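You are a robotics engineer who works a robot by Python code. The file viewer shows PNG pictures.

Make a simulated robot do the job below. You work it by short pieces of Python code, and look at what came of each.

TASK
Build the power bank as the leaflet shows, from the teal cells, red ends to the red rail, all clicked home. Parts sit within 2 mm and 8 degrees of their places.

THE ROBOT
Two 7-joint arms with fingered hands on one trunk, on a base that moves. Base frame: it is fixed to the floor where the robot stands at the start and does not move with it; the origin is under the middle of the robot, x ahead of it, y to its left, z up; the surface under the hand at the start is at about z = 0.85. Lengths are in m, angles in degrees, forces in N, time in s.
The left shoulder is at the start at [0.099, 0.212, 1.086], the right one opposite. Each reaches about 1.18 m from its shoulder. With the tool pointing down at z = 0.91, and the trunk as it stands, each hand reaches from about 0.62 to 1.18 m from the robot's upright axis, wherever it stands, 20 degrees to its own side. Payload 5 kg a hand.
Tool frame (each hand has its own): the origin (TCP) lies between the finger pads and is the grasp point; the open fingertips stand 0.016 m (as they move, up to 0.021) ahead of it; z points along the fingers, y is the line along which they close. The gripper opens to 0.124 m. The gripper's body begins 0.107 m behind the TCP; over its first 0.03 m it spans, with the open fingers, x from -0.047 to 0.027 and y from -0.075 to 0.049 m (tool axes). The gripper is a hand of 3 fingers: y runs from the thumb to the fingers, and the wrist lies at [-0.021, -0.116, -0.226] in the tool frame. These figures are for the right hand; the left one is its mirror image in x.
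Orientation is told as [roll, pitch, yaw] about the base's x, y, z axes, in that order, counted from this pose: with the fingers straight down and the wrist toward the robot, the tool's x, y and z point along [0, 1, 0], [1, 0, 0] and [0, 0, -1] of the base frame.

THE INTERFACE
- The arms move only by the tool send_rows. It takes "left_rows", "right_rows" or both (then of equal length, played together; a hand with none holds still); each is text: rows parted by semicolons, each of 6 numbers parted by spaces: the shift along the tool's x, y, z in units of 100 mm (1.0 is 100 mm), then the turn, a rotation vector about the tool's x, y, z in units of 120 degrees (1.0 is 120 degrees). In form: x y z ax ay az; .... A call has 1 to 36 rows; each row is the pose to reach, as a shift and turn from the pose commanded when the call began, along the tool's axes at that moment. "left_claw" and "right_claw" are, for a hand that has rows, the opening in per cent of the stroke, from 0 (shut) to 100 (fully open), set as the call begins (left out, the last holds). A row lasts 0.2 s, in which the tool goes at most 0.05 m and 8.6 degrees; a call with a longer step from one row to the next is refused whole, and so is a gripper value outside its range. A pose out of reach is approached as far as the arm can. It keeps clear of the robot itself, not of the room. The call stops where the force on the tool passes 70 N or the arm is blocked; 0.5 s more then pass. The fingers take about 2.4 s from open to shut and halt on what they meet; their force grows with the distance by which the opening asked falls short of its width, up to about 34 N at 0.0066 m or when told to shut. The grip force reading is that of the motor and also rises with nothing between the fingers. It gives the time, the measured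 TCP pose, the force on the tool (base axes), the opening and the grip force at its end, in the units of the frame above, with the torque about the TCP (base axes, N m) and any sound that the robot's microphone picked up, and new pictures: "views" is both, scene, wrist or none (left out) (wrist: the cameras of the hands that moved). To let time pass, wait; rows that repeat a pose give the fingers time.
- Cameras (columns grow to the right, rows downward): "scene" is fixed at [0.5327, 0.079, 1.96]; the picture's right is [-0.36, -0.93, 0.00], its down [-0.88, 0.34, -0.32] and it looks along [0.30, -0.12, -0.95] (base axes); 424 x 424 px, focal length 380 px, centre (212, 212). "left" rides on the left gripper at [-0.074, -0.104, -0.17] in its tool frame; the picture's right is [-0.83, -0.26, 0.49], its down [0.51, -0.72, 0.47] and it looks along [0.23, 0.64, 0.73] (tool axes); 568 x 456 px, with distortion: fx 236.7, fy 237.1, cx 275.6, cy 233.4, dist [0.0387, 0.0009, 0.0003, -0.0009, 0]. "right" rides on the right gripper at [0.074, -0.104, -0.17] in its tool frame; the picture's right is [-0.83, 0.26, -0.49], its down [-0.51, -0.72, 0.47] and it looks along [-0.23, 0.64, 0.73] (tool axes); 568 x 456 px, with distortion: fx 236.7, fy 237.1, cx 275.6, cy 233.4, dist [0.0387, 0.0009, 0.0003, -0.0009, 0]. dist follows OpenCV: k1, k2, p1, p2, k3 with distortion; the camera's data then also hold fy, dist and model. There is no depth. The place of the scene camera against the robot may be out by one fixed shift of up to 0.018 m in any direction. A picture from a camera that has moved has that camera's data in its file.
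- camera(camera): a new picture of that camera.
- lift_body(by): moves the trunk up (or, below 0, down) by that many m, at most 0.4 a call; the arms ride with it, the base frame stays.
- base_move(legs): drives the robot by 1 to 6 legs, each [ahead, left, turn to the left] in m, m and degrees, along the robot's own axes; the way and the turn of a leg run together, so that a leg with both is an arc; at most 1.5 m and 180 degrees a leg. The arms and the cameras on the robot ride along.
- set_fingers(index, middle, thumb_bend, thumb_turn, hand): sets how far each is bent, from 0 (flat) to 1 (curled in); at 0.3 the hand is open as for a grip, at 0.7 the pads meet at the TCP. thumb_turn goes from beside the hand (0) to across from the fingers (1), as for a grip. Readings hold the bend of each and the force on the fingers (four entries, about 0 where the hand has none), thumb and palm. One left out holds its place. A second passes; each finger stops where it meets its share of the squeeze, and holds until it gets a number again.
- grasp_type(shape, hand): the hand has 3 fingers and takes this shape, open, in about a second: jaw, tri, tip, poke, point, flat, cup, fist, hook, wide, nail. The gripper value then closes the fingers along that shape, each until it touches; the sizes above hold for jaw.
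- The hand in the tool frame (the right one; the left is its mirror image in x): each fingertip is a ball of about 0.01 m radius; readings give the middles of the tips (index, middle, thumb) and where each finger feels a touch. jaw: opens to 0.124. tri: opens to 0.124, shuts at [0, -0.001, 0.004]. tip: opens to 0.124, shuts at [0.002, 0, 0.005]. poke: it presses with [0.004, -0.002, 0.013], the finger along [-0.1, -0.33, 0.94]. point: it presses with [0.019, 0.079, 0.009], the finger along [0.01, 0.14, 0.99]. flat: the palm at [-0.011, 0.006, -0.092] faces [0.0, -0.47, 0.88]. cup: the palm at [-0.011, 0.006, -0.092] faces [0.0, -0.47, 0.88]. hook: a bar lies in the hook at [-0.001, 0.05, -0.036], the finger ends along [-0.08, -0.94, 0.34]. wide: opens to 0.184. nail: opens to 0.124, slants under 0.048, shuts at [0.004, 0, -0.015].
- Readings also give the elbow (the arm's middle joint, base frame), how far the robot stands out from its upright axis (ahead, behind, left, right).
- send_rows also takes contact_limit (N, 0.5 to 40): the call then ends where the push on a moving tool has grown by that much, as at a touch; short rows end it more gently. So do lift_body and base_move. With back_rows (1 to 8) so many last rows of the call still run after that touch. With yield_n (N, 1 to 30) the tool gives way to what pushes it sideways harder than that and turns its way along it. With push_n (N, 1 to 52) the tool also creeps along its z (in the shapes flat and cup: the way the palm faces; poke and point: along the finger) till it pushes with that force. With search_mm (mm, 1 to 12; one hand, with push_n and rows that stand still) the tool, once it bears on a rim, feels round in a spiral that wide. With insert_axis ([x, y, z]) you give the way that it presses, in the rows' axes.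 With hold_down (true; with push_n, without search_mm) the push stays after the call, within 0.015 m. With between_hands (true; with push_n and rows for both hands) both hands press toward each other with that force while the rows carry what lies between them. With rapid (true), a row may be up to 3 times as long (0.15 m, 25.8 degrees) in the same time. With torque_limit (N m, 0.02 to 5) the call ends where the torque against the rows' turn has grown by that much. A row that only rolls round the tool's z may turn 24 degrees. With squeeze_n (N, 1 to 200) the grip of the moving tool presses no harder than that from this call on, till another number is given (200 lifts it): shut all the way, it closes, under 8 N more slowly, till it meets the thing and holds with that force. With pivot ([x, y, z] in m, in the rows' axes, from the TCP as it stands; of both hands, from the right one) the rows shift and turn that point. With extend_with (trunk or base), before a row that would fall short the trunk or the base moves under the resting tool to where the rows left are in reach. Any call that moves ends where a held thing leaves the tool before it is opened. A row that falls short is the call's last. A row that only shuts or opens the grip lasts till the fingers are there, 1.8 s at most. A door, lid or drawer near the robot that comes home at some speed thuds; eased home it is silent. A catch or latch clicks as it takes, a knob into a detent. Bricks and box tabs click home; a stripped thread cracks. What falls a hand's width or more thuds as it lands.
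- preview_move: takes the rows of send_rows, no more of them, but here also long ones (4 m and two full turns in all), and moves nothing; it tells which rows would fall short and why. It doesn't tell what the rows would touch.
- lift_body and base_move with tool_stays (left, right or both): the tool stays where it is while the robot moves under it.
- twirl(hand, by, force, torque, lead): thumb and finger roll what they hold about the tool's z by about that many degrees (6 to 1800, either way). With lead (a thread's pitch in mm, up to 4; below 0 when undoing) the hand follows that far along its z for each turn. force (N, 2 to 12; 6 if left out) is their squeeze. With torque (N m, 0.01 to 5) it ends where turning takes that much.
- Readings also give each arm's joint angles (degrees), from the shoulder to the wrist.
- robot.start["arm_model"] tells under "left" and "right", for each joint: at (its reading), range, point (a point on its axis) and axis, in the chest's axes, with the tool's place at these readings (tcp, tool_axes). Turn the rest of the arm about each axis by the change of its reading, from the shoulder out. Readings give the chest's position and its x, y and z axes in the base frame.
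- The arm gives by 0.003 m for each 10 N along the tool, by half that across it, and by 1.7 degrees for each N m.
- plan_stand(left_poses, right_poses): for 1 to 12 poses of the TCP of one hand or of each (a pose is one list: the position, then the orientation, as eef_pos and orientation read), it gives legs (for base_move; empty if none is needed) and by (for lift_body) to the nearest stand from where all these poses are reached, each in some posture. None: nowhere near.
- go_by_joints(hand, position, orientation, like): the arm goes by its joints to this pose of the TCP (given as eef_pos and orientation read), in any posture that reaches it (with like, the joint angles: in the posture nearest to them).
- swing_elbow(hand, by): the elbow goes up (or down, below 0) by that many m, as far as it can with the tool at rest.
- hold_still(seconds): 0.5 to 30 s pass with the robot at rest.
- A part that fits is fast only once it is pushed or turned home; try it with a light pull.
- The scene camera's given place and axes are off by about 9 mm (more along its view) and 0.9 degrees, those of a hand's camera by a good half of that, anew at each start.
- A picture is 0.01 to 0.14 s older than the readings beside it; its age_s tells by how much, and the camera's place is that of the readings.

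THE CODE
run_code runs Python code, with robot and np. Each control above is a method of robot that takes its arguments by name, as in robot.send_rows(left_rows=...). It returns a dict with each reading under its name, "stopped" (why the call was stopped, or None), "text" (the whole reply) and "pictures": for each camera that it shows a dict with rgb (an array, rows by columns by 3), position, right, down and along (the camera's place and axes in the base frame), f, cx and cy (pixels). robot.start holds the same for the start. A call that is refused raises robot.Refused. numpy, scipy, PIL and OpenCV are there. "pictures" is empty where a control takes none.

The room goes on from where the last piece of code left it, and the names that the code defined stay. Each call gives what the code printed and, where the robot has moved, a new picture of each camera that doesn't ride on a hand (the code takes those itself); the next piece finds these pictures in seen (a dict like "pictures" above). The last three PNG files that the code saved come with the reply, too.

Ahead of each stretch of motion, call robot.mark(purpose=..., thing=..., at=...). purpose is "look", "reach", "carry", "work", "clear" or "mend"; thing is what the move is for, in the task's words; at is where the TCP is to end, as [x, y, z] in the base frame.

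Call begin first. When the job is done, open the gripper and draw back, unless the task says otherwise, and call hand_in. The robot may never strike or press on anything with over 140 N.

Request:
begin()

```text
The code runs in /workdir/runs/start0.
time_s: 0.0
left_eef_pos: [0.7542, 0.4015, 1.1004]
left_orientation: [0.0, 0.0, 0.1]
left_ft_force: [-0.5, 1.2, -0.6]
left_torque: [-0.04, 0.03, 0.0]
left_opening: 0.1235
left_gripper_force: 0.1
left_shape: jaw
left_bend: [0.3, 0.3, 0.3, 0.97]
left_finger forces: [0.1, 0.1, 0.0, 0.1, 0.0, 0.1]
left_fingertips: [[-0.0093, 0.0713, 0.0041], [0.0158, 0.0714, 0.0051], [0.0003, -0.0722, 0.002]]
left_joint angles: [99.2, 46.2, -14.9, 103.6, 53.6, -113.3, 21.9]
left_elbow: [0.4182, 0.551, 0.9649]
right_eef_pos: [0.7333, -0.2613, 1.1069]
right_orientation: [0.1, 0.0, 0.0]
right_ft_force: [-1.3, -0.6, 0.0]
right_torque: [-0.01, 0.01, 0.03]
right_opening: 0.1235
right_gripper_force: 0.0
right_shape: jaw
right_bend: [0.3, 0.3, 0.3, 0.97]
right_finger forces: [0.0, 0.0, 0.0, 0.0, 0.0, 0.0]
right_fingertips: [[0.0091, 0.0708, 0.0035], [-0.0163, 0.072, 0.0048], [0.0004, -0.0727, 0.0011]]
right_joint angles: [116.4, 50.9, -44.0, 111.4, -113.9, 105.1, -134.3]
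right_elbow: [0.4194, -0.5676, 1.058]
trunk travel left (down, up): [-0.275, 0.288]
robot x, y, heading: [-0.0015, -0.0017, 0.0]
stands out: [0.849, 0.297, 0.644, 0.664]
chest position: [0.0836, -0.0001, 1.0989]
chest axes: [[0.8074, 0.0, -0.59], [0.0, 1.0, 0.0], [0.59, 0.0, 0.8074]]
at 0 s; pictures: scene
```

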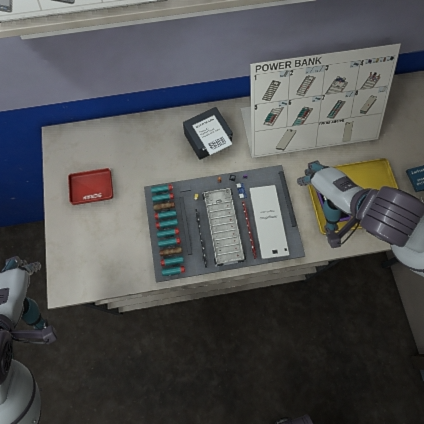

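```python
from PIL import Image
import cv2, os
print(robot.start.keys())
print(robot.start['arm_model'])
def save(p,name,scale=1,crop=None):
    im=Image.fromarray(p['rgb'] if isinstance(p,dict) else p)
    if crop: im=im.crop(crop)
    if scale!=1: im=im.resize((int(im.width*scale),int(im.height*scale)),Image.LANCZOS)
    im.save(name)
P={}
for c in ['scene','left','right']:
    r=robot.camera(camera=c)
    P[c]=r['pictures'][c]
    print({k:v for k,v in P[c].items() if k!='rgb'})
save(P['scene'],'s.png',3)
save(P['left'],'l.png',2)
save(P['right'],'r.png',2)
```

```text
dict_keys(['stopped', 'text', 'time_s', 'left_eef_pos', 'left_orientation', 'left_ft_force', 'left_torque', 'left_opening', 'left_gripper_force', 'left_shape', 'left_bend', 'left_finger forces', 'left_fingertips', 'left_joint angles', 'left_elbow', 'right_eef_pos', 'right_orientation', 'right_ft_force', 'right_torque', 'right_opening', 'right_gripper_force', 'right_shape', 'right_bend', 'right_finger forces', 'right_fingertips', 'right_joint angles', 'right_elbow', 'trunk travel left (down, up)', 'robot x, y, heading', 'stands out', 'chest position', 'chest axes', 'pictures', 'arm_model'])
{'left': {'at': [99.15, 46.2, -14.89, 103.56, 53.64, -113.32, 21.89], 'range': [[-66.0, 170.0], [-23.0, 147.0], [-147.0, 147.0], [2.0, 144.0], [-164.0, 164.0], [-115.0, 115.0], [-172.0, 172.0]], 'point': [[0.02, 0.1279, 0.0], [0.02, 0.2117, 0.0], [0.1181, 0.3153, 0.0158], [0.348, 0.5506, 0.088], [0.3535, 0.526, 0.2316], [0.3139, 0.4233, 0.511], [0.3665, 0.4233, 0.495]], 'axis': [[0.0, -1.0, 0.0], [-0.1591, 0.0, 0.9873], [-0.6833, -0.7218, -0.1101], [0.7295, -0.6689, -0.1427], [0.1317, 0.342, -0.9304], [-0.108, -0.9281, -0.3564], [-0.957, 0.0, 0.2899]], 'slides': [False, False, False, False, False, False, False], 'tcp':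 [0.5404, 0.4019, 0.3972], 'tool_axes': [[-0.0002, 1.0, -0.0004], [0.8075, 0.0004, 0.5898], [0.5898, -0.0003, -0.8075]]}, 'right': {'at': [116.43, 50.92, -44.01, 111.42, -113.88, 105.13, -134.29], 'range': [[-66.0, 170.0], [-23.0, 147.0], [-147.0, 147.0], [2.0, 144.0], [-164.0, 164.0], [-115.0, 115.0], [-172.0, 172.0]], 'point': [[0.02, -0.128, 0.0], [0.02, -0.2117, 0.0], [0.101, -0.3231, 0.0403], [0.2959, -0.5674, 0.166], [0.3092, -0.4899, 0.2888], [0.2929, -0.2823, 0.5051], [0.3455, -0.2823, 0.4892]], 'axis': [[0.0, -1.0, 0.0], [0.4451, 0.0, -0.8955], [0.5646, -0.7762, 0.2806], [-0.8091, -0.4534, 0.3737], [-0.0545, 0.6913, 0.7205], [-0.2075, 0.698, -0.6854], [0.9571, 0.0, -0.2898]], 'slides': [False, False, False, False, False, False, False], 'tcp': [0.5194, -0.261, 0.3914], 'tool_axes': [[-0.0001, 1.0, -0.0004], [0.8074, 0.0003, 0.59], [0.59, -0.0003, -0.8074]]}}
{'position': array([0.5327, 0.079 , 1.96  ]), 'right': array([-0.3603, -0.9329,  0.    ]), 'down': array([-0.8839,  0.3414, -0.3196]), 'along': array([ 0.2981, -0.1151, -0.9476]), 'f': 379.9, 'cx': 212.0, 'cy': 212.0, 'age_s': 0.101}
{'position': array([0.6501, 0.3286, 1.2704]), 'right': array([-0.2617, -0.8315, -0.4901]), 'down': array([-0.7221,  0.5056, -0.4722]), 'along': array([ 0.6405,  0.2303, -0.7327]), 'f': 236.7, 'cx': 275.6, 'cy': 233.4, 'fy': 237.1, 'dist': array([ 0.0387,  0.0009,  0.0003, -0.0009,  0.    ]), 'model': 'radial', 'age_s': 0.031}
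{'position': array([ 0.6296, -0.188 ,  1.2776]), 'right': array([ 0.2622, -0.8298,  0.4926]), 'down': array([-0.7227, -0.5071, -0.4697]), 'along': array([ 0.6395, -0.2328, -0.7327]), 'f': 236.7, 'cx': 275.6, 'cy': 233.4, 'fy': 237.1, 'dist': array([ 0.0387,  0.0009,  0.0003, -0.0009,  0.    ]), 'model': 'radial', 'age_s': 0.033}
at 0 s; pictures: s.png, l.png, r.png
```

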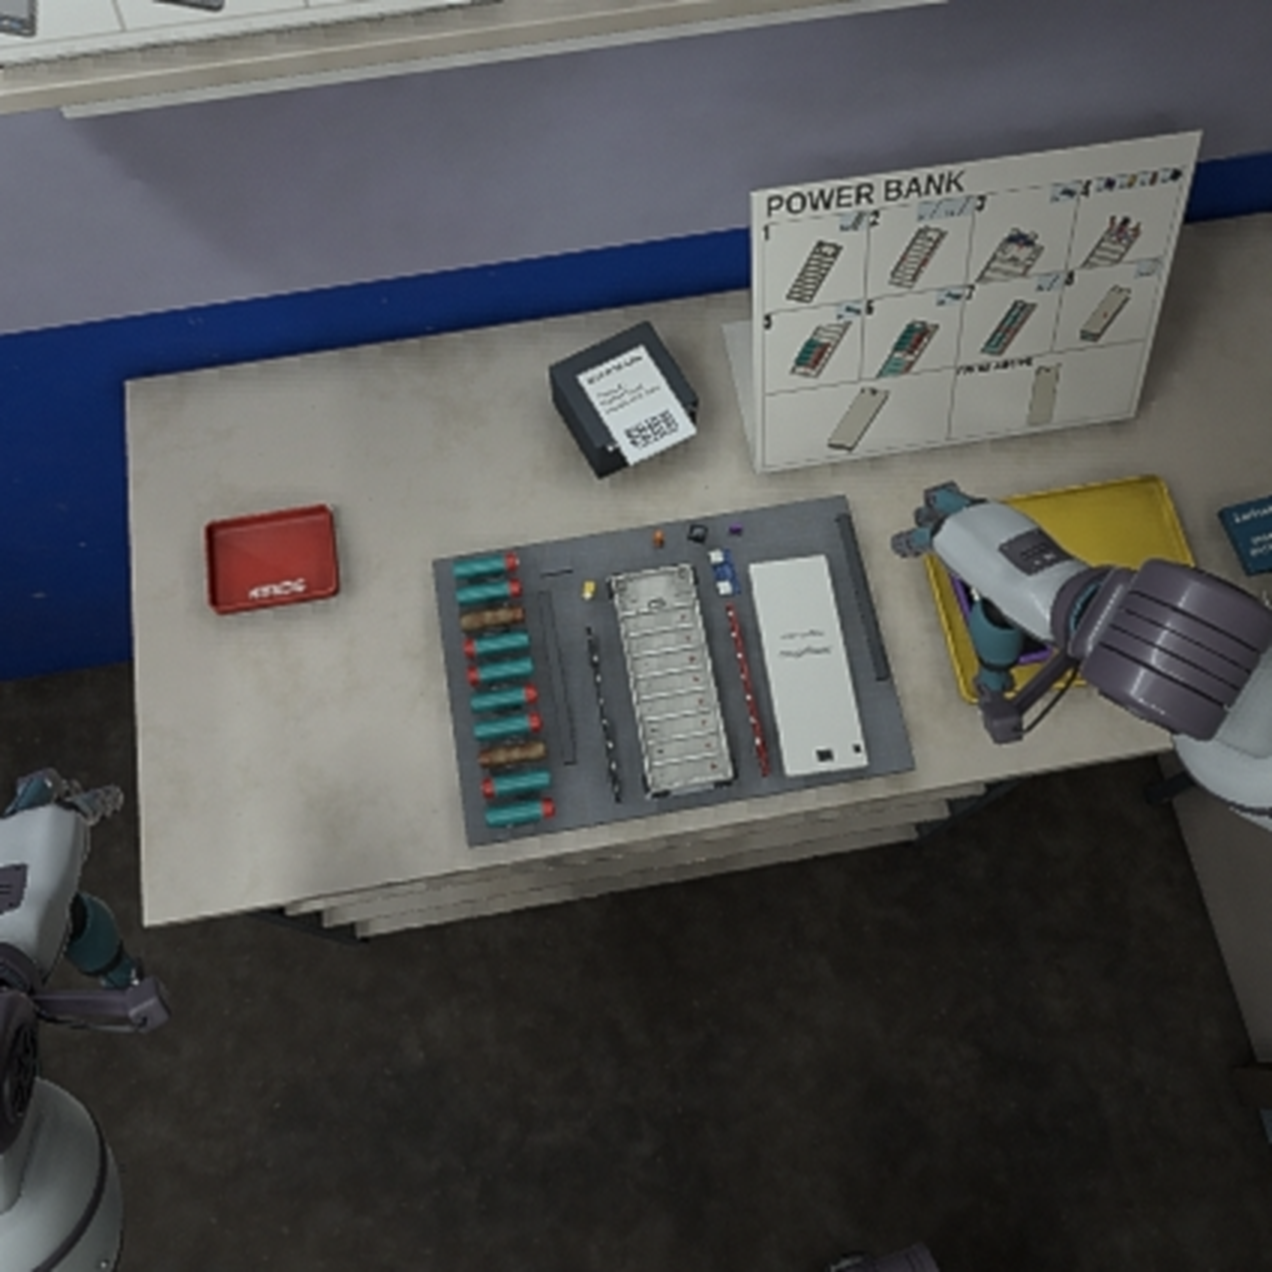

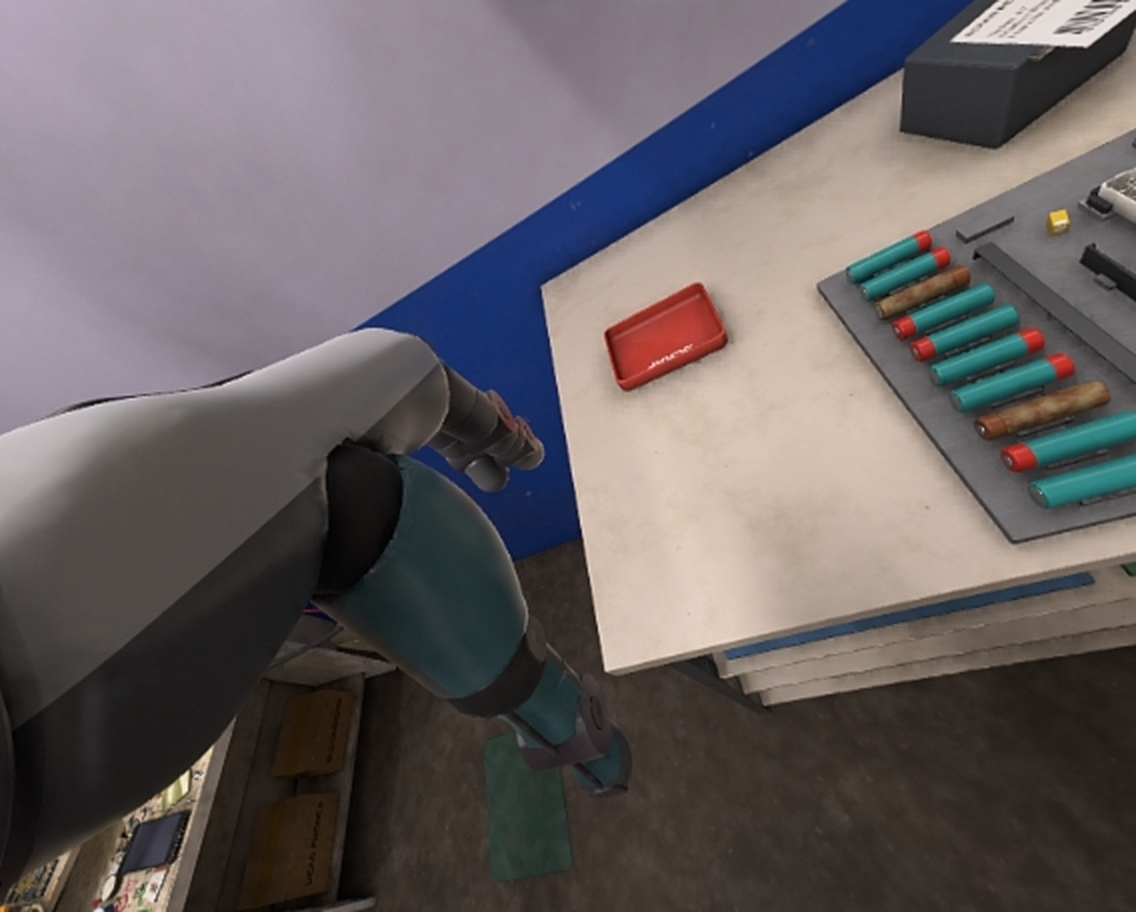

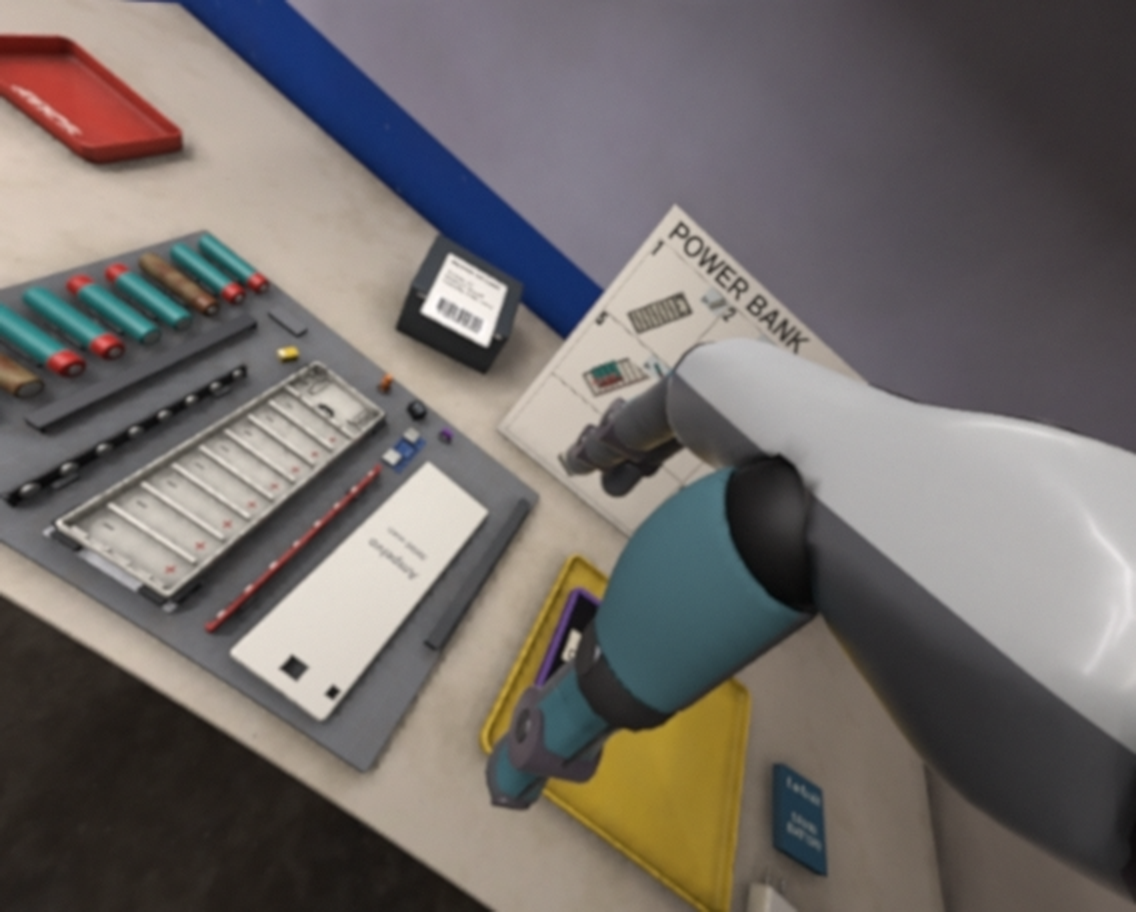

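```python
def avg(c,n=8):
    acc=None
    for i in range(n):
        p=robot.camera(camera=c)['pictures'][c]
        acc=p['rgb'].astype(np.float32) if acc is None else acc+p['rgb']
    p=dict(p); p['rgb']=np.clip(acc/n+0.5,0,255).astype(np.uint8); p['f32']=acc/n
    return p
S0=avg('scene',12); R0=avg('right',8); L0=avg('left',8)
save(S0,'s.png',8,(240,35,410,165))
save(S0,'s2.png',7,(135,155,315,290))
save(R0,'r.png',4,(0,100,290,400))
print(robot.camera(camera='scene')['text'])
```

```text
taken
at 0 s; pictures: s.png, s2.png, r.png
```

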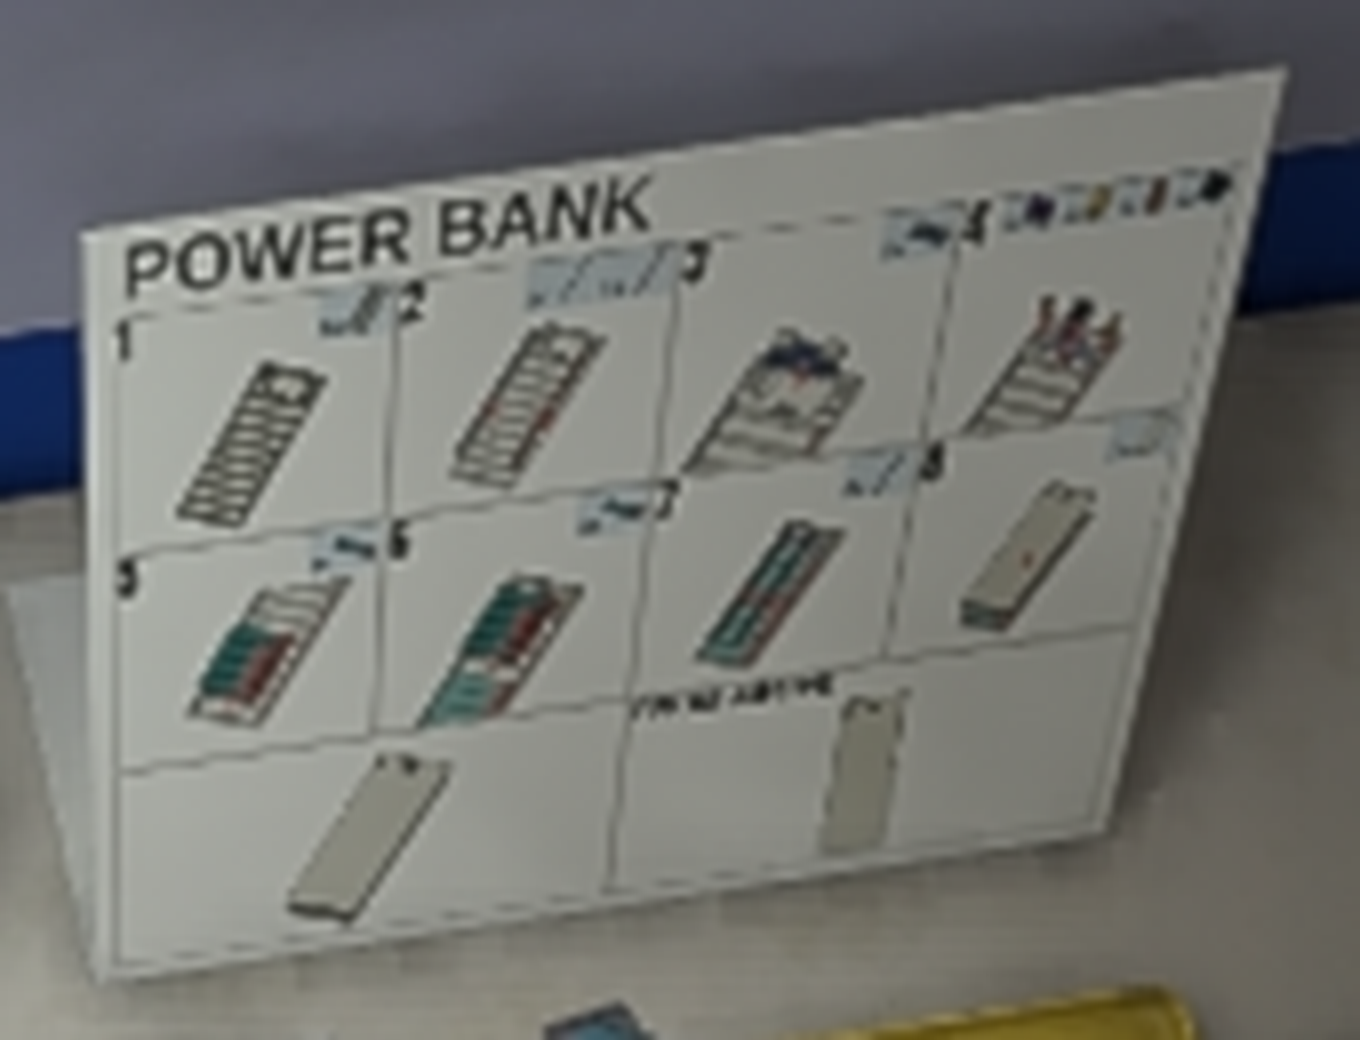

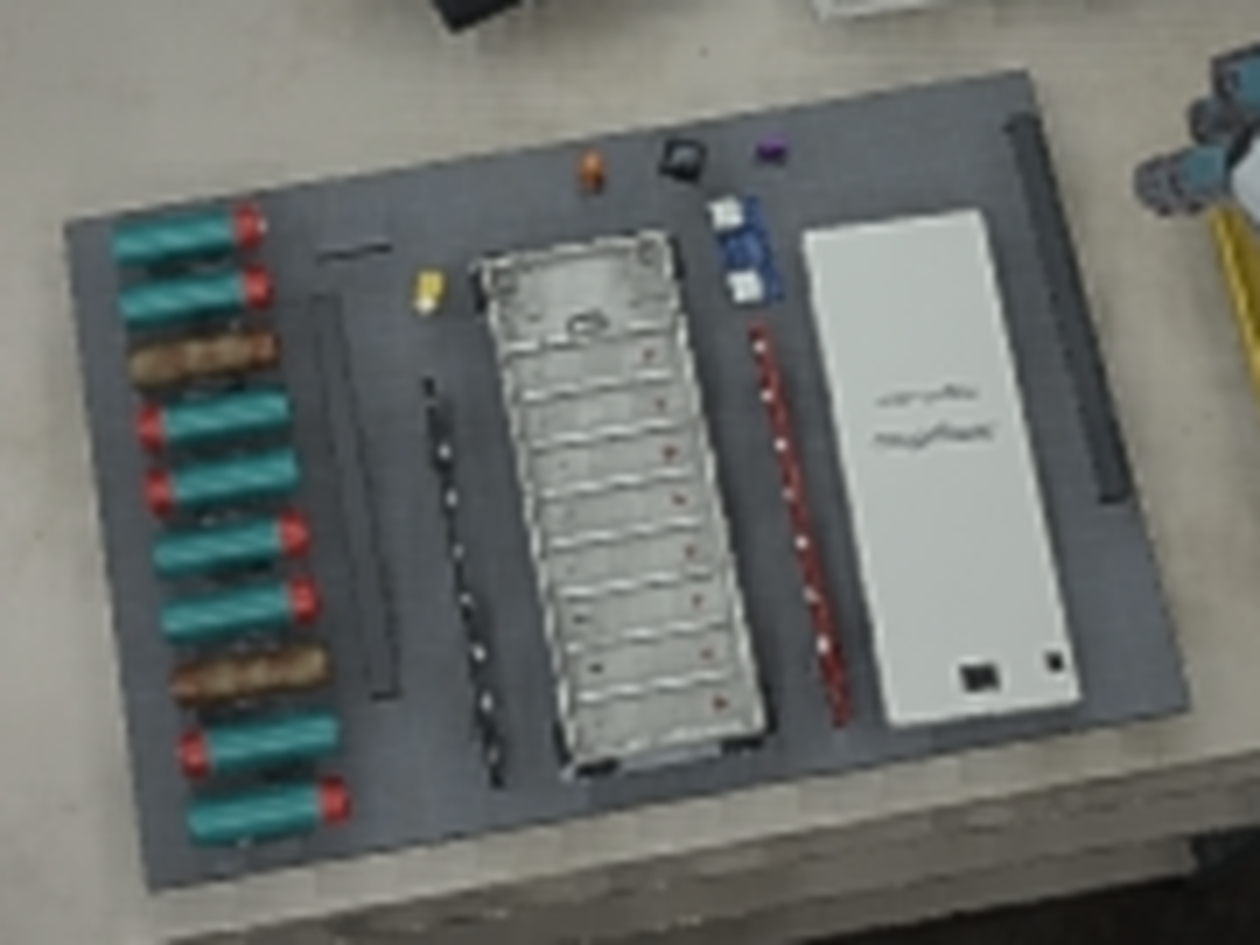

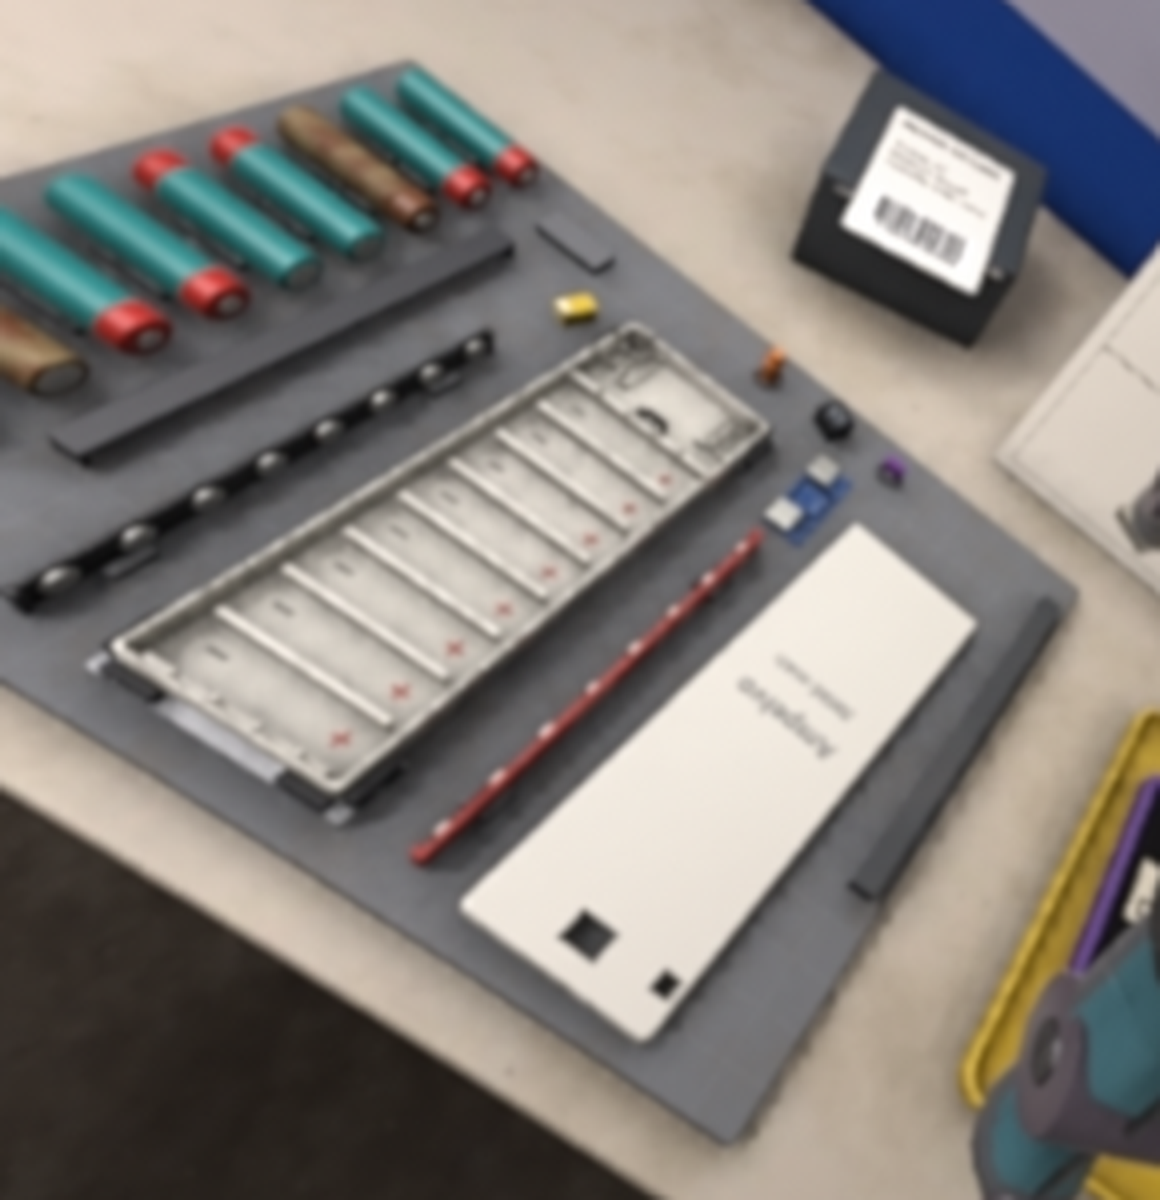

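```python
from scipy.spatial.transform import Rotation as Rot
np.set_printoptions(precision=4,suppress=True,linewidth=160)
def camR(p):
    R=np.array([p['right'],p['down'],p['along']],float)
    u,s,vt=np.linalg.svd(R); return u@vt
def proj(p,X):
    X=np.asarray(X,float); sh=X.shape[:-1]; X=X.reshape(-1,3)
    c=(X-p['position'])@camR(p).T
    x=c[:,0]/c[:,2]; y=c[:,1]/c[:,2]
    if 'dist' in p:
        k1,k2,p1,p2,k3=p['dist']; r2=x*x+y*y; f=1+k1*r2+k2*r2*r2+k3*r2**3
        x,y=x*f+2*p1*x*y+p2*(r2+2*x*x), y*f+p1*(r2+2*y*y)+2*p2*x*y
    uv=np.stack([p['f']*x+p['cx'],p.get('fy',p['f'])*y+p['cy']],-1)
    uv[c[:,2]<=0]=-1e4
    return uv.reshape(sh+(2,))
def ray(p,uv):
    x=(uv[0]-p['cx'])/p['f']; y=(uv[1]-p['cy'])/p.get('fy',p['f'])
    if 'dist' in p:
        k1,k2,p1,p2,k3=p['dist']; xd,yd=x,y
        for i in range(20):
            r2=x*x+y*y; f=1+k1*r2+k2*r2*r2+k3*r2**3
            x=(xd-(2*p1*x*y+p2*(r2+2*x*x)))/f; y=(yd-(p1*(r2+2*y*y)+2*p2*x*y))/f
    d=camR(p).T@np.array([x,y,1.]); return d/np.linalg.norm(d)
def onz(p,uv,z):
    d=ray(p,uv); return p['position']+d*(z-p['position'][2])/d[2]
def tri(obs):
    A=np.zeros((3,3)); b=np.zeros(3)
    for p,uv in obs:
        d=ray(p,uv); M=np.eye(3)-np.outer(d,d); A+=M; b+=M@p['position']
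    X=np.linalg.solve(A,b)
    return X,[np.round(proj(p,X)-uv,1) for p,uv in obs]
def plane_view(p,o,ex,ey,w,h,res):
    # image: column along ex, row along ey, o = top-left
    u,v=np.meshgrid(np.arange(int(w/res))*res,np.arange(int(h/res))*res)
    X=np.asarray(o)+u[...,None]*np.asarray(ex)+v[...,None]*np.asarray(ey)
    uv=proj(p,X).astype(np.float32)
    return cv2.remap(p['rgb'],uv[...,0],uv[...,1],cv2.INTER_CUBIC)
def top(p,x0,x1,y0,y1,z,res=0.0005,grid=0.05):
    im=plane_view(p,[x1,y1,z],[0,-1,0],[-1,0,0],y1-y0,x1-x0,res).copy()
    if grid:
        for x in np.arange(np.ceil(x0/grid)*grid,x1,grid):
            r=int(round((x1-x)/res)); cv2.line(im,(0,r),(12,r),(255,255,0),1); cv2.putText(im,'%.3f'%x,(14,r+4),0,0.4,(255,255,0),1)
            for y in np.arange(np.ceil(y0/grid)*grid,y1,grid):
                c=int(round((y1-y)/res)); cv2.drawMarker(im,(c,r),(255,255,0),0,6,1)
        for y in np.arange(np.ceil(y0/grid)*grid,y1,grid):
            c=int(round((y1-y)/res)); cv2.putText(im,'%.3f'%y,(c-18,14),0,0.4,(255,255,0),1)
    return im
# mat corners
print(tri([(S0,(135+65/7,155+224/7)),(L0,(817/2,286/2)),(R0,(408/4,100+60/4))]))
print(tri([(S0,(135+1027/7,155+70/7)),(R0,(1077/4,100+590/4))]))
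print(tri([(S0,(135+1190/7,155+710/7)),(R0,(730/4,100+1142/4))]))
print(tri([(S0,(135+150/7,155+890/7)),(L0,(1013/2,541/2))]))
print('yellow',tri([(S0,(135+429/7,155+291/7)),(L0,(1058/2,221/2)),(R0,(577/4,100+307/4))]))
print('yellow',tri([(L0,(1058/2,221/2)),(R0,(577/4,100+307/4))]))
print('leaf TL',tri([(S0,(240+82/8,35+230/8)),(R0,(674/2,204/2))]))
print('leaf BL',tri([(S0,(240+100/8,35+982/8)),(R0,(499/2,428/2))]))
for n,p in (('s',S0),('l',L0),('r',R0)):
    save(top(p,0.6,1.15,-0.45,0.35,0.855,0.0007),n+'.png')
```

```text
(array([1.0368, 0.115 , 0.8489]), [array([-0.5,  0.2]), array([1.2, 1. ]), array([ 1.3, -1.1])])
(array([ 0.9444, -0.3169,  0.8647]), [array([-0.1,  0.1]), array([0.2, 0. ])])
(array([ 0.6622, -0.283 ,  0.7832]), [array([-0.5, -0.5]), array([-0.3,  1.6])])
(array([0.741 , 0.1718, 0.8551]), [array([-0.3, -0.7]), array([1.7, 1.5])])
yellow (array([ 0.9454, -0.0274,  0.8593]), [array([-0.2, -0.5]), array([2. , 1.7]), array([ 0.5, -1.1])])
yellow (array([ 0.9467, -0.0274,  0.8588]), [array([1.1, 1.6]), array([ 0.9, -1.4])])
leaf TL (array([ 1.1581, -0.2712,  1.1109]), [array([-0.9,  0.5]), array([1.3, 0.4])])
leaf BL (array([ 1.0045, -0.2434,  0.8581]), [array([ 0.2, -0.2]), array([-0.3, -0. ])])
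at 0 s; pictures: s.png, l.png, r.png
```

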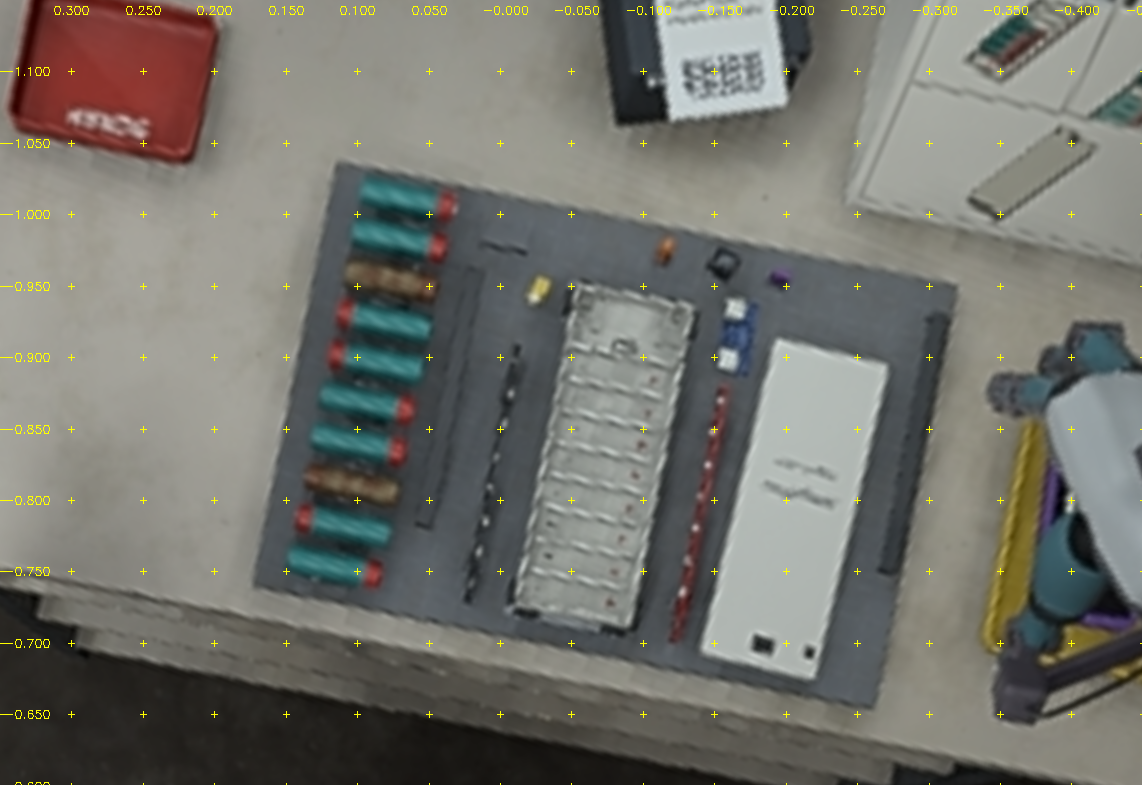

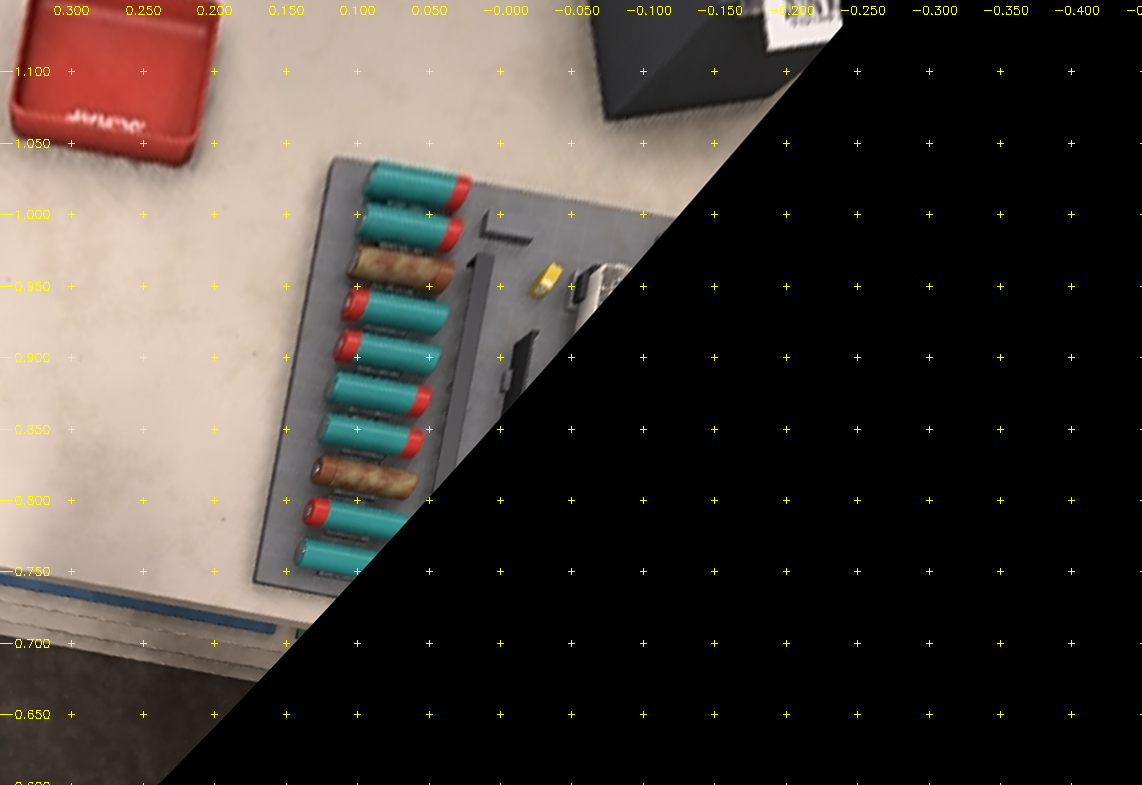

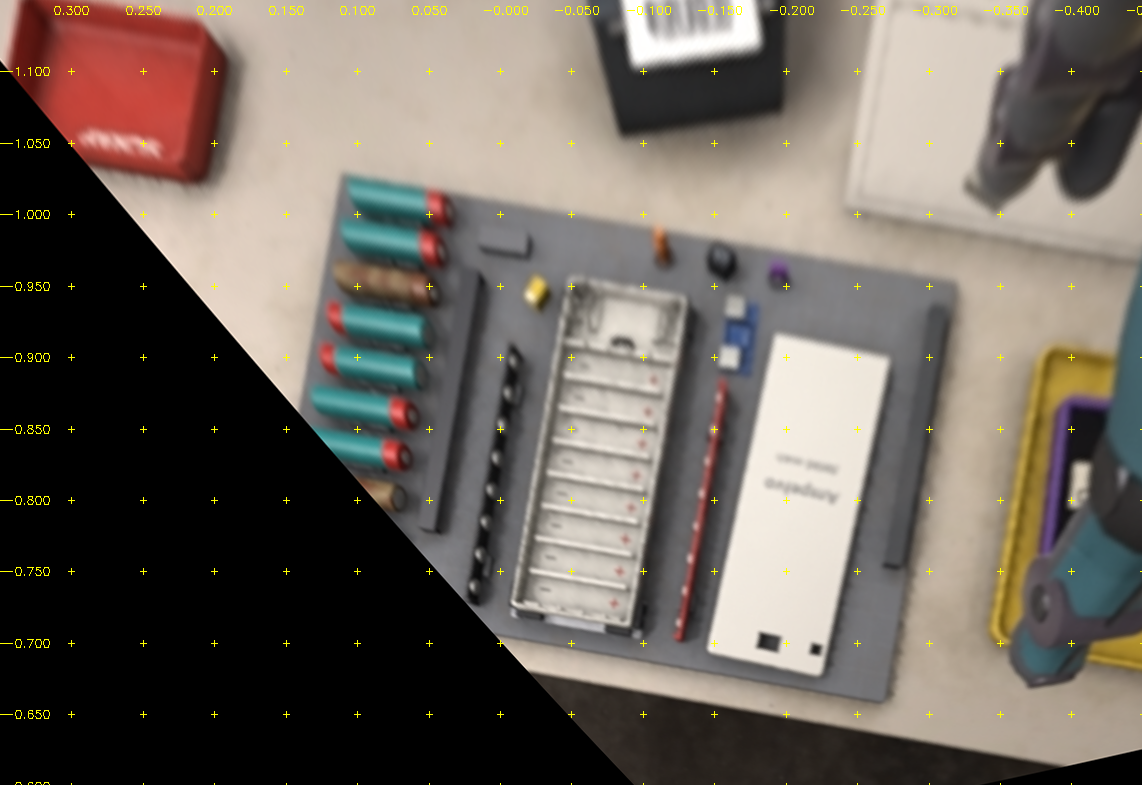

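```python
RT0=np.array([[0,1,0],[1,0,0],[0,0,-1.]]).T
def ori2R(o): return Rot.from_euler('xyz',o,degrees=True).as_matrix()@RT0
def R2ori(R): return Rot.from_matrix(R@RT0.T).as_euler('xyz',degrees=True)
ST={'r':robot.start}
def pose(h,r=None):
    r=r or ST['r']; return np.array(r[h+'_eef_pos'],float),ori2R(r[h+'_orientation'])
CAMT={}
for h,p in (('left',L0),('right',R0)):
    t,R=pose(h); CAMT[h]=(R.T@(p['position']-t), camR(p)@R)   # cam pos in tool, rows=cam axes in tool
    print(h,CAMT[h])
def simcam(h,t,R):
    c,A=CAMT[h]; B=A@R.T
    return dict(position=t+R@c,right=B[0],down=B[1],along=B[2],f=236.7,fy=237.1,cx=275.6,cy=233.4,dist=R0['dist'])
LTL=np.array([1.1581,-0.2712,1.1109]); LBL=np.array([1.0045,-0.2434,0.8581])
LTR=onz(S0,(240+1285/8,35+68/8),1.1109); LBR=onz(S0,(240+1103/8,35+830/8),0.8581)
print(LTR,LBR,np.linalg.norm(LTR-LTL),np.linalg.norm(LBR-LBL))
lu=(LTR-LTL+LBR-LBL); lu/=np.linalg.norm(lu); lv=LBL-LTL; lv-=lu*(lv@lu); lv/=np.linalg.norm(lv); ln=np.cross(lv,lu); print(lu,lv,ln)
save(plane_view(S0,LTL,lu,lv,0.43,0.3,0.0004),'s.png')
# FK from arm model
AM=robot.start['arm_model']
def fk_chest(h,q):
    m=AM[h]; R=np.eye(3); t=np.zeros(3); pts=[];axs=[]
    for i in range(7):
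        a=np.array(m['axis'][i]); a=a/np.linalg.norm(a); p=np.array(m['point'][i])
        pts.append(R@p+t); axs.append(R@a)
        Ri=Rot.from_rotvec(a*np.radians(q[i]-m['at'][i])).as_matrix()
        t=t+R@(p-Ri@p); R=R@Ri
    T=np.array(m['tool_axes']).T; u,s,vt=np.linalg.svd(T)
    return R@np.array(m['tcp'])+t, R@(u@vt), np.array(pts), np.array(axs)
def chest(r=None):
    r=r or ST['r']; return np.array(r['chest position']),np.array(r['chest axes']).T
def fk(h,q,ch=None):
    c,C=ch or chest(); t,R,pts,axs=fk_chest(h,q); return c+C@t,C@R,c+pts@C.T,axs@C.T
print(fk('left',robot.start['left_joint angles'])[:3])
print(fk('right',robot.start['right_joint angles'])[:3])
```

```text
left (array([-0.0727, -0.1042, -0.17  ]), array([[-0.831 , -0.2631,  0.4901],
       [ 0.5069, -0.7212,  0.4722],
       [ 0.2292,  0.6408,  0.7327]]))
right (array([ 0.0736, -0.1037, -0.1706]), array([[-0.829 ,  0.2622, -0.494 ],
       [-0.5079, -0.7227,  0.4688],
       [-0.2341,  0.6395,  0.7323]]))
[ 1.0714 -0.6899  1.1109] [ 0.9198 -0.6526  0.8581] 0.42757032820956786 0.4179106850786252
[-0.2027 -0.9792 -0.    ] [-0.5144  0.1065 -0.8509] [-0.8333  0.1725  0.5253]
(array([0.7543, 0.4017, 1.1014]), array([[-0.0006,  1.    ,  0.0016],
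       [ 1.    ,  0.0006,  0.0003],
       [ 0.0003,  0.0016, -1.    ]]), array([[0.0997, 0.1278, 1.0871],
       [0.0997, 0.2116, 1.0871],
       [0.1883, 0.3152, 1.0421],
       [0.4166, 0.5505, 0.9649],
       [0.5056, 0.5258, 1.0777],
       [0.6381, 0.4229, 1.3268],
       [0.6713, 0.423 , 1.2829]]))
(array([ 0.7341, -0.261 ,  1.1083]), array([[-0.0005,  1.    ,  0.0001],
       [ 1.    ,  0.0005,  0.0001],
       [ 0.0001,  0.0001, -1.    ]]), array([[ 0.0997, -0.1281,  1.0871],
       [ 0.0997, -0.2118,  1.0871],
       [ 0.189 , -0.3232,  1.0718],
       [ 0.4206, -0.5674,  1.0582],
       [ 0.5038, -0.4899,  1.1494],
       [ 0.6183, -0.2824,  1.3337],
       [ 0.6514, -0.2823,  1.2898]]))
at 0 s; pictures: s.png
```

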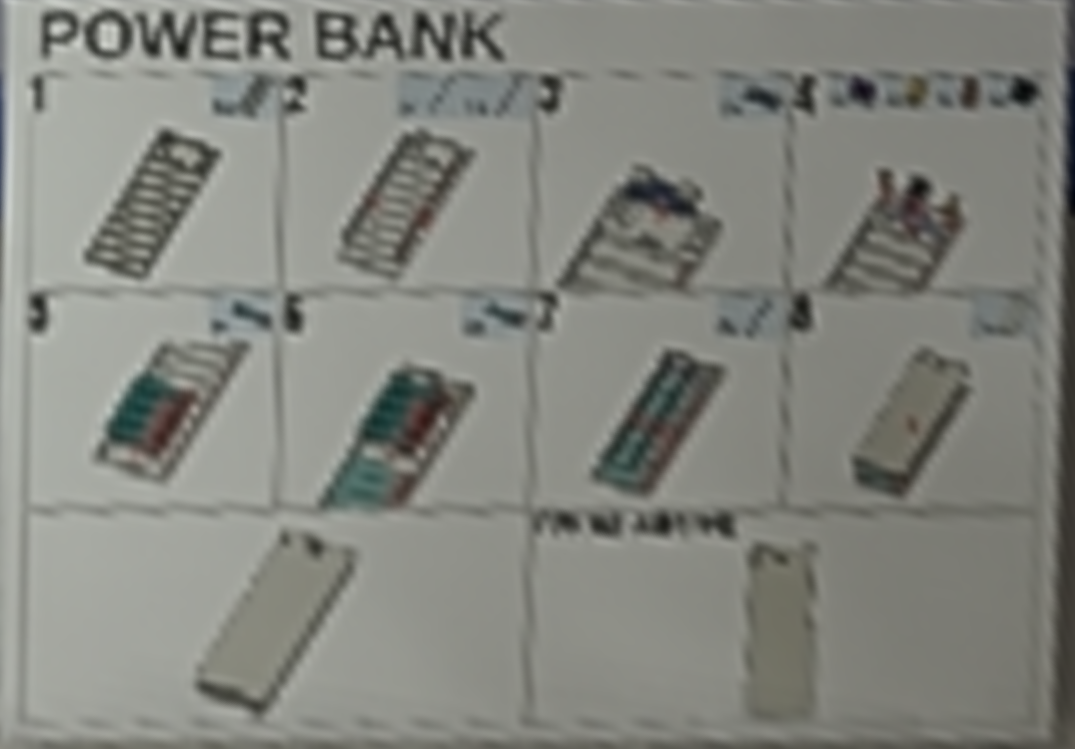

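```python
from scipy.optimize import least_squares, minimize
def ik(h,t,R,q0,ch=None,margin=3,iters=80):
    q=np.array(q0,float); rg=np.array(AM[h]['range']); lo=rg[:,0]+margin; hi=rg[:,1]-margin
    for it in range(iters):
        tt,RR,pts,axs=fk(h,q,ch)
        e=np.r_[t-tt,0.3*Rot.from_matrix(R@RR.T).as_rotvec()]
        if np.linalg.norm(e)<2e-4: break
        J=np.r_[np.cross(axs,tt-pts).T,0.3*axs.T]
        act=np.ones(7)
        for k in range(3):
            Ja=J*act
            dq=np.degrees(Ja.T@np.linalg.solve(Ja@Ja.T+4e-4*np.eye(6),e))
            bad=((q<=lo+1e-6)&(dq<0))|((q>=hi-1e-6)&(dq>0))
            if not bad.any(): break
            act[bad]=0
        m=np.abs(dq).max()
        if m>15: dq*=15/m
        q=np.clip(q+dq,lo,hi)
    return q,np.linalg.norm(e)
maskR=np.zeros((456,568),np.uint8)
cv2.fillPoly(maskR,[(np.array([(560,460),(600,410),(670,375),(700,345),(770,345),(870,380),(1136,440),(1136,912),(900,912),(600,912),(510,810),(485,770),(520,700),(600,620),(640,540),(600,490)])/2).astype(np.int32)],1)
free=np.pad(1-maskR,1); dtR=cv2.distanceTransform(free,cv2.DIST_L2,5)[1:-1,1:-1]-cv2.distanceTransform(1-free,cv2.DIST_L2,5)[1:-1,1:-1]
from scipy.ndimage import map_coordinates
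HP=np.array([[0.009,0.071,0.004],[-0.016,0.072,0.005],[0,-0.072,0.002],[0.03,0.09,-0.04],[-0.037,0.09,-0.04],[0.03,0.05,-0.11],[-0.04,0.05,-0.11],[0.03,-0.08,-0.05],[0.09,-0.11,-0.17],[-0.021,-0.116,-0.226]])
def lp(u,v): return LTL+np.multiply.outer(u,lu)+np.multiply.outer(v,lv)
U=np.array([0.135,0.19,0.23,0.29,0.335,0.415,0.39,0.34,0.25,0.28,0.37,0.16]);V=np.array([0.1,0.035,0.1,0.035,0.035,0.035,0.1,0.1,0.19,0.14,0.17,0.18])
def lookcost(x,verbose=False):
    t=x[:3]; R=ori2R(x[3:]*100); p=simcam('right',t,R)
    a=proj(p,lp(U,V)); b=proj(p,lp(U+.001,V)); c=proj(p,lp(U,V+.001))
    s=np.linalg.svd(np.stack([b-a,c-a],-1),compute_uv=False)
    ac=np.clip(a,0,[567,455]); d=map_coordinates(dtR,[ac[:,1],ac[:,0]],order=1)-np.linalg.norm(a-ac,axis=1)
    H=t+HP@R.T; cl=(H-LTL)@ln
    if verbose: print(np.round(a),np.round(s,2).T,np.round(cl,3),H[:,2].min())
    return -np.mean(np.log(s[:,1]+1e-6))*0.7-np.mean(np.log(s[:,0]+1e-6))*0.3+np.sum(np.maximum(0,12-d))*0.02+np.sum(np.maximum(0,0.045-cl))*100+np.sum(np.maximum(0,0.95-H[:,2]))*100+0.15*np.sum(x[3:]**2)
rng=np.random.default_rng(0); res=[]
for i in range(14):
    x0=np.r_[0.9,-0.55,1.05,0,-0.3,0]+rng.normal(size=6)*[.03,.05,.05,.3,.3,.4]
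    o=minimize(lookcost,x0,method='Nelder-Mead',options=dict(maxfev=1500,initial_simplex=np.r_[[x0],x0+np.diag([.03,.03,.03,.2,.2,.2])]))
    q,e=ik('right',o.x[:3],ori2R(o.x[3:]*100),robot.start['right_joint angles'])
    res.append((o.fun,o.x,q,e))
res.sort(key=lambda a:a[0])
for f,x,q,e in res[:8]: print(round(f,3),x,np.round(q),round(e,4))
lookcost(res[0][1],True)
```

```text
-0.064 [ 0.8892 -0.5363  1.0113  0.1502  0.2632 -0.4289] [ 116.   49.  -44.   59. -117.  102. -129.] 0.0
-0.043 [ 1.025  -0.5685  1.1392 -0.7105 -0.1431  0.4514] [ 156.   58. -122.   79. -153.   20. -167.] 0.0001
-0.017 [ 1.0185 -0.5715  1.1154 -0.7578 -0.2547  0.4476] [ 132.   64.  -88.   81. -161.   23. -169.] 0.0303
0.003 [ 1.0105 -0.5864  1.1276 -0.502  -0.2293  0.3059] [ 157.   59. -120.   76. -130.   26. -169.] 0.0001
0.006 [ 0.9038 -0.6037  1.0073  0.0155 -0.1096 -0.2583] [ 106.   60.  -43.   81. -133.   76. -144.] 0.0
0.025 [ 0.891  -0.5305  1.0434  0.1972  0.423  -0.2834] [ 133.   35.  -50.   20. -114.  109. -154.] 0.0002
0.032 [ 0.9914 -0.6021  1.133  -0.5591 -0.0976  0.2224] [ 166.   51. -134.   76. -128.   39. -169.] 0.0002
0.033 [ 0.9821 -0.6144  1.0934 -0.5578 -0.2745  0.243 ] [ 118.   64.  -68.   84. -157.   41. -168.] 0.0002
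[[ 24. 126.]
 [ 44.  11.]
 [155. 119.]
 [210.  15.]
 [273.  14.]
 [374.  11.]
 [328. 106.]
 [278. 110.]
 [202. 198.]
 [221. 156.]
 [302. 172.]
 [113. 201.]] [[2.04 2.92 1.43 2.07 1.94 1.94 1.19 1.15 0.9  1.   0.86 1.17]
 [1.03 1.5  1.06 1.43 1.34 1.12 0.89 1.01 0.68 0.89 0.68 0.7 ]] [0.059 0.067 0.189 0.045 0.071 0.098 0.126 0.198 0.232 0.295] 0.9713564910313716
at 0 s; pictures: none, as the robot has not moved
```

```python
from scipy.spatial.transform import Slerp
from scipy.interpolate import CubicSpline, PchipInterpolator
LOG=[]
def upd(r):
    d=dict(ST['r']); d.update({k:v for k,v in r.items()}); ST['r']=d; LOG.append({k:v for k,v in r.items() if k!='pictures'}); return r
def brief(r,h):
    print('t',r.get('time_s'),'stop:',r.get('stopped'),'|',h,r[h+'_eef_pos'],r[h+'_orientation'],'F',r[h+'_ft_force'],'open',r[h+'_opening'],'g',r[h+'_gripper_force'], {k:v for k,v in r.items() if 'sound' in k or 'hear' in k})
def path(t0,R0_,wps,vmax=0.04,wmax=7.0,ease=True,n=None,blend=0.015):
    # wps: list of (pos,R); returns poses per row along a corner-rounded polyline
    ts=[np.array(t0,float)]+[np.array(w[0],float) for w in wps]; Rs=[R0_]+[w[1] for w in wps]
    seg=[max(np.linalg.norm(ts[i+1]-ts[i])/(wps[i][2] if len(wps[i])>2 else vmax),np.degrees(Rot.from_matrix(Rs[i+1]@Rs[i].T).magnitude())/wmax,1e-3) for i in range(len(wps))]
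    s=np.r_[0,np.cumsum(seg)]; L=s[-1]
    sl=Slerp(s,Rot.from_matrix(np.array(Rs)))
    if n is None: n=int(np.ceil(L+(1.0 if ease and L>1 else 0)))
    n=max(n,1)
    w=np.ones(n)
    if ease and n>=3: w[0]=w[-1]=0.5
    u=np.clip(np.cumsum(w)/w.sum()*L,0,L)
    T=np.array(ts)
    return [(np.array([np.interp(a,s,T[:,k]) for k in range(3)]),sl(a).as_matrix()) for a in u]
def rows_of(t0,R0_,ps):
    out=[]
    for t,R in ps:
        d=R0_.T@(t-t0)*10; a=np.degrees(Rot.from_matrix(R0_.T@R).as_rotvec())/120
        out.append(' '.join('%.5f'%v for v in np.r_[d,a]))
    return '; '.join(out)
def preview(h,wps,**kw):
    t0,R0_=pose(h); ps=path(t0,R0_,wps,**kw)
    r=robot.preview_move(**{h+'_rows':rows_of(t0,R0_,ps[:36])}); print(len(ps),r['text'][:700]); return r
def move(h,wps,claw=None,vmax=0.04,wmax=7.0,ease=True,n=None,hold=0,quiet=False,**kw):
    t0,R0_=pose(h); ps=path(t0,R0_,wps,vmax,wmax,ease,n); ps+= [ps[-1]]*hold
    assert len(ps)<=36,len(ps)
    a={h+'_rows':rows_of(t0,R0_,ps)}
    if claw is not None: a[h+'_claw']=claw
    r=upd(robot.send_rows(**a,**kw))
    if not quiet: brief(r,h)
    return r
PICS=[]
def shot(h,n=6):
    p=avg(h,n); p['hand']=h
    if h!='scene':
        p['t'],p['R']=pose(h)
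    PICS.append(p); p['id']=len(PICS)-1; return p
for h,p in (('left',L0),('right',R0)):
    p['hand']=h; p['t'],p['R']=pose(h,robot.start); PICS.append(p); p['id']=len(PICS)-1
x=np.array([0.897,-0.57,1.01,0.08,0.07,-0.35]); print(lookcost(x,True))
x=res[4][1]; print(lookcost(x,True))
preview('right',[(x[:3],ori2R(x[3:]*100))])
```

```text
[[ 12.  85.]
 [ 91.   5.]
 [156. 121.]
 [233.  58.]
 [282.  75.]
 [353.  99.]
 [311. 157.]
 [270. 148.]
 [176. 212.]
 [208. 174.]
 [279. 209.]
 [ 73. 191.]] [[2.19 2.34 1.37 1.5  1.32 1.16 0.93 0.97 0.98 0.99 0.79 1.4 ]
 [1.23 1.4  1.07 1.14 1.03 0.84 0.78 0.9  0.78 0.9  0.68 0.9 ]] [0.049 0.055 0.173 0.048 0.066 0.114 0.134 0.195 0.26  0.322] 0.9941008018588973
0.1082838147506854
[[ 11.  46.]
 [122.  11.]
 [151. 117.]
 [236.  86.]
 [274. 110.]
 [330. 145.]
 [291. 187.]
 [255. 169.]
 [143. 211.]
 [189. 179.]
 [254. 232.]
 [ 30. 162.]] [[2.16 1.82 1.32 1.19 1.05 0.88 0.83 0.91 1.12 1.03 0.81 1.67]
 [1.32 1.21 1.06 0.96 0.87 0.72 0.75 0.85 0.93 0.94 0.75 1.13]] [0.045 0.049 0.15  0.058 0.07  0.134 0.147 0.185 0.276 0.34 ] 0.9916473608219545
0.006362715864910432
11 every row is in reach
right fingertips at the last pose, as now bent (base frame): [[0.971, -0.626, 1.019], [0.961, -0.649, 1.017], [0.84, -0.573, 0.993]]
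at 0 s; pictures: scene
```

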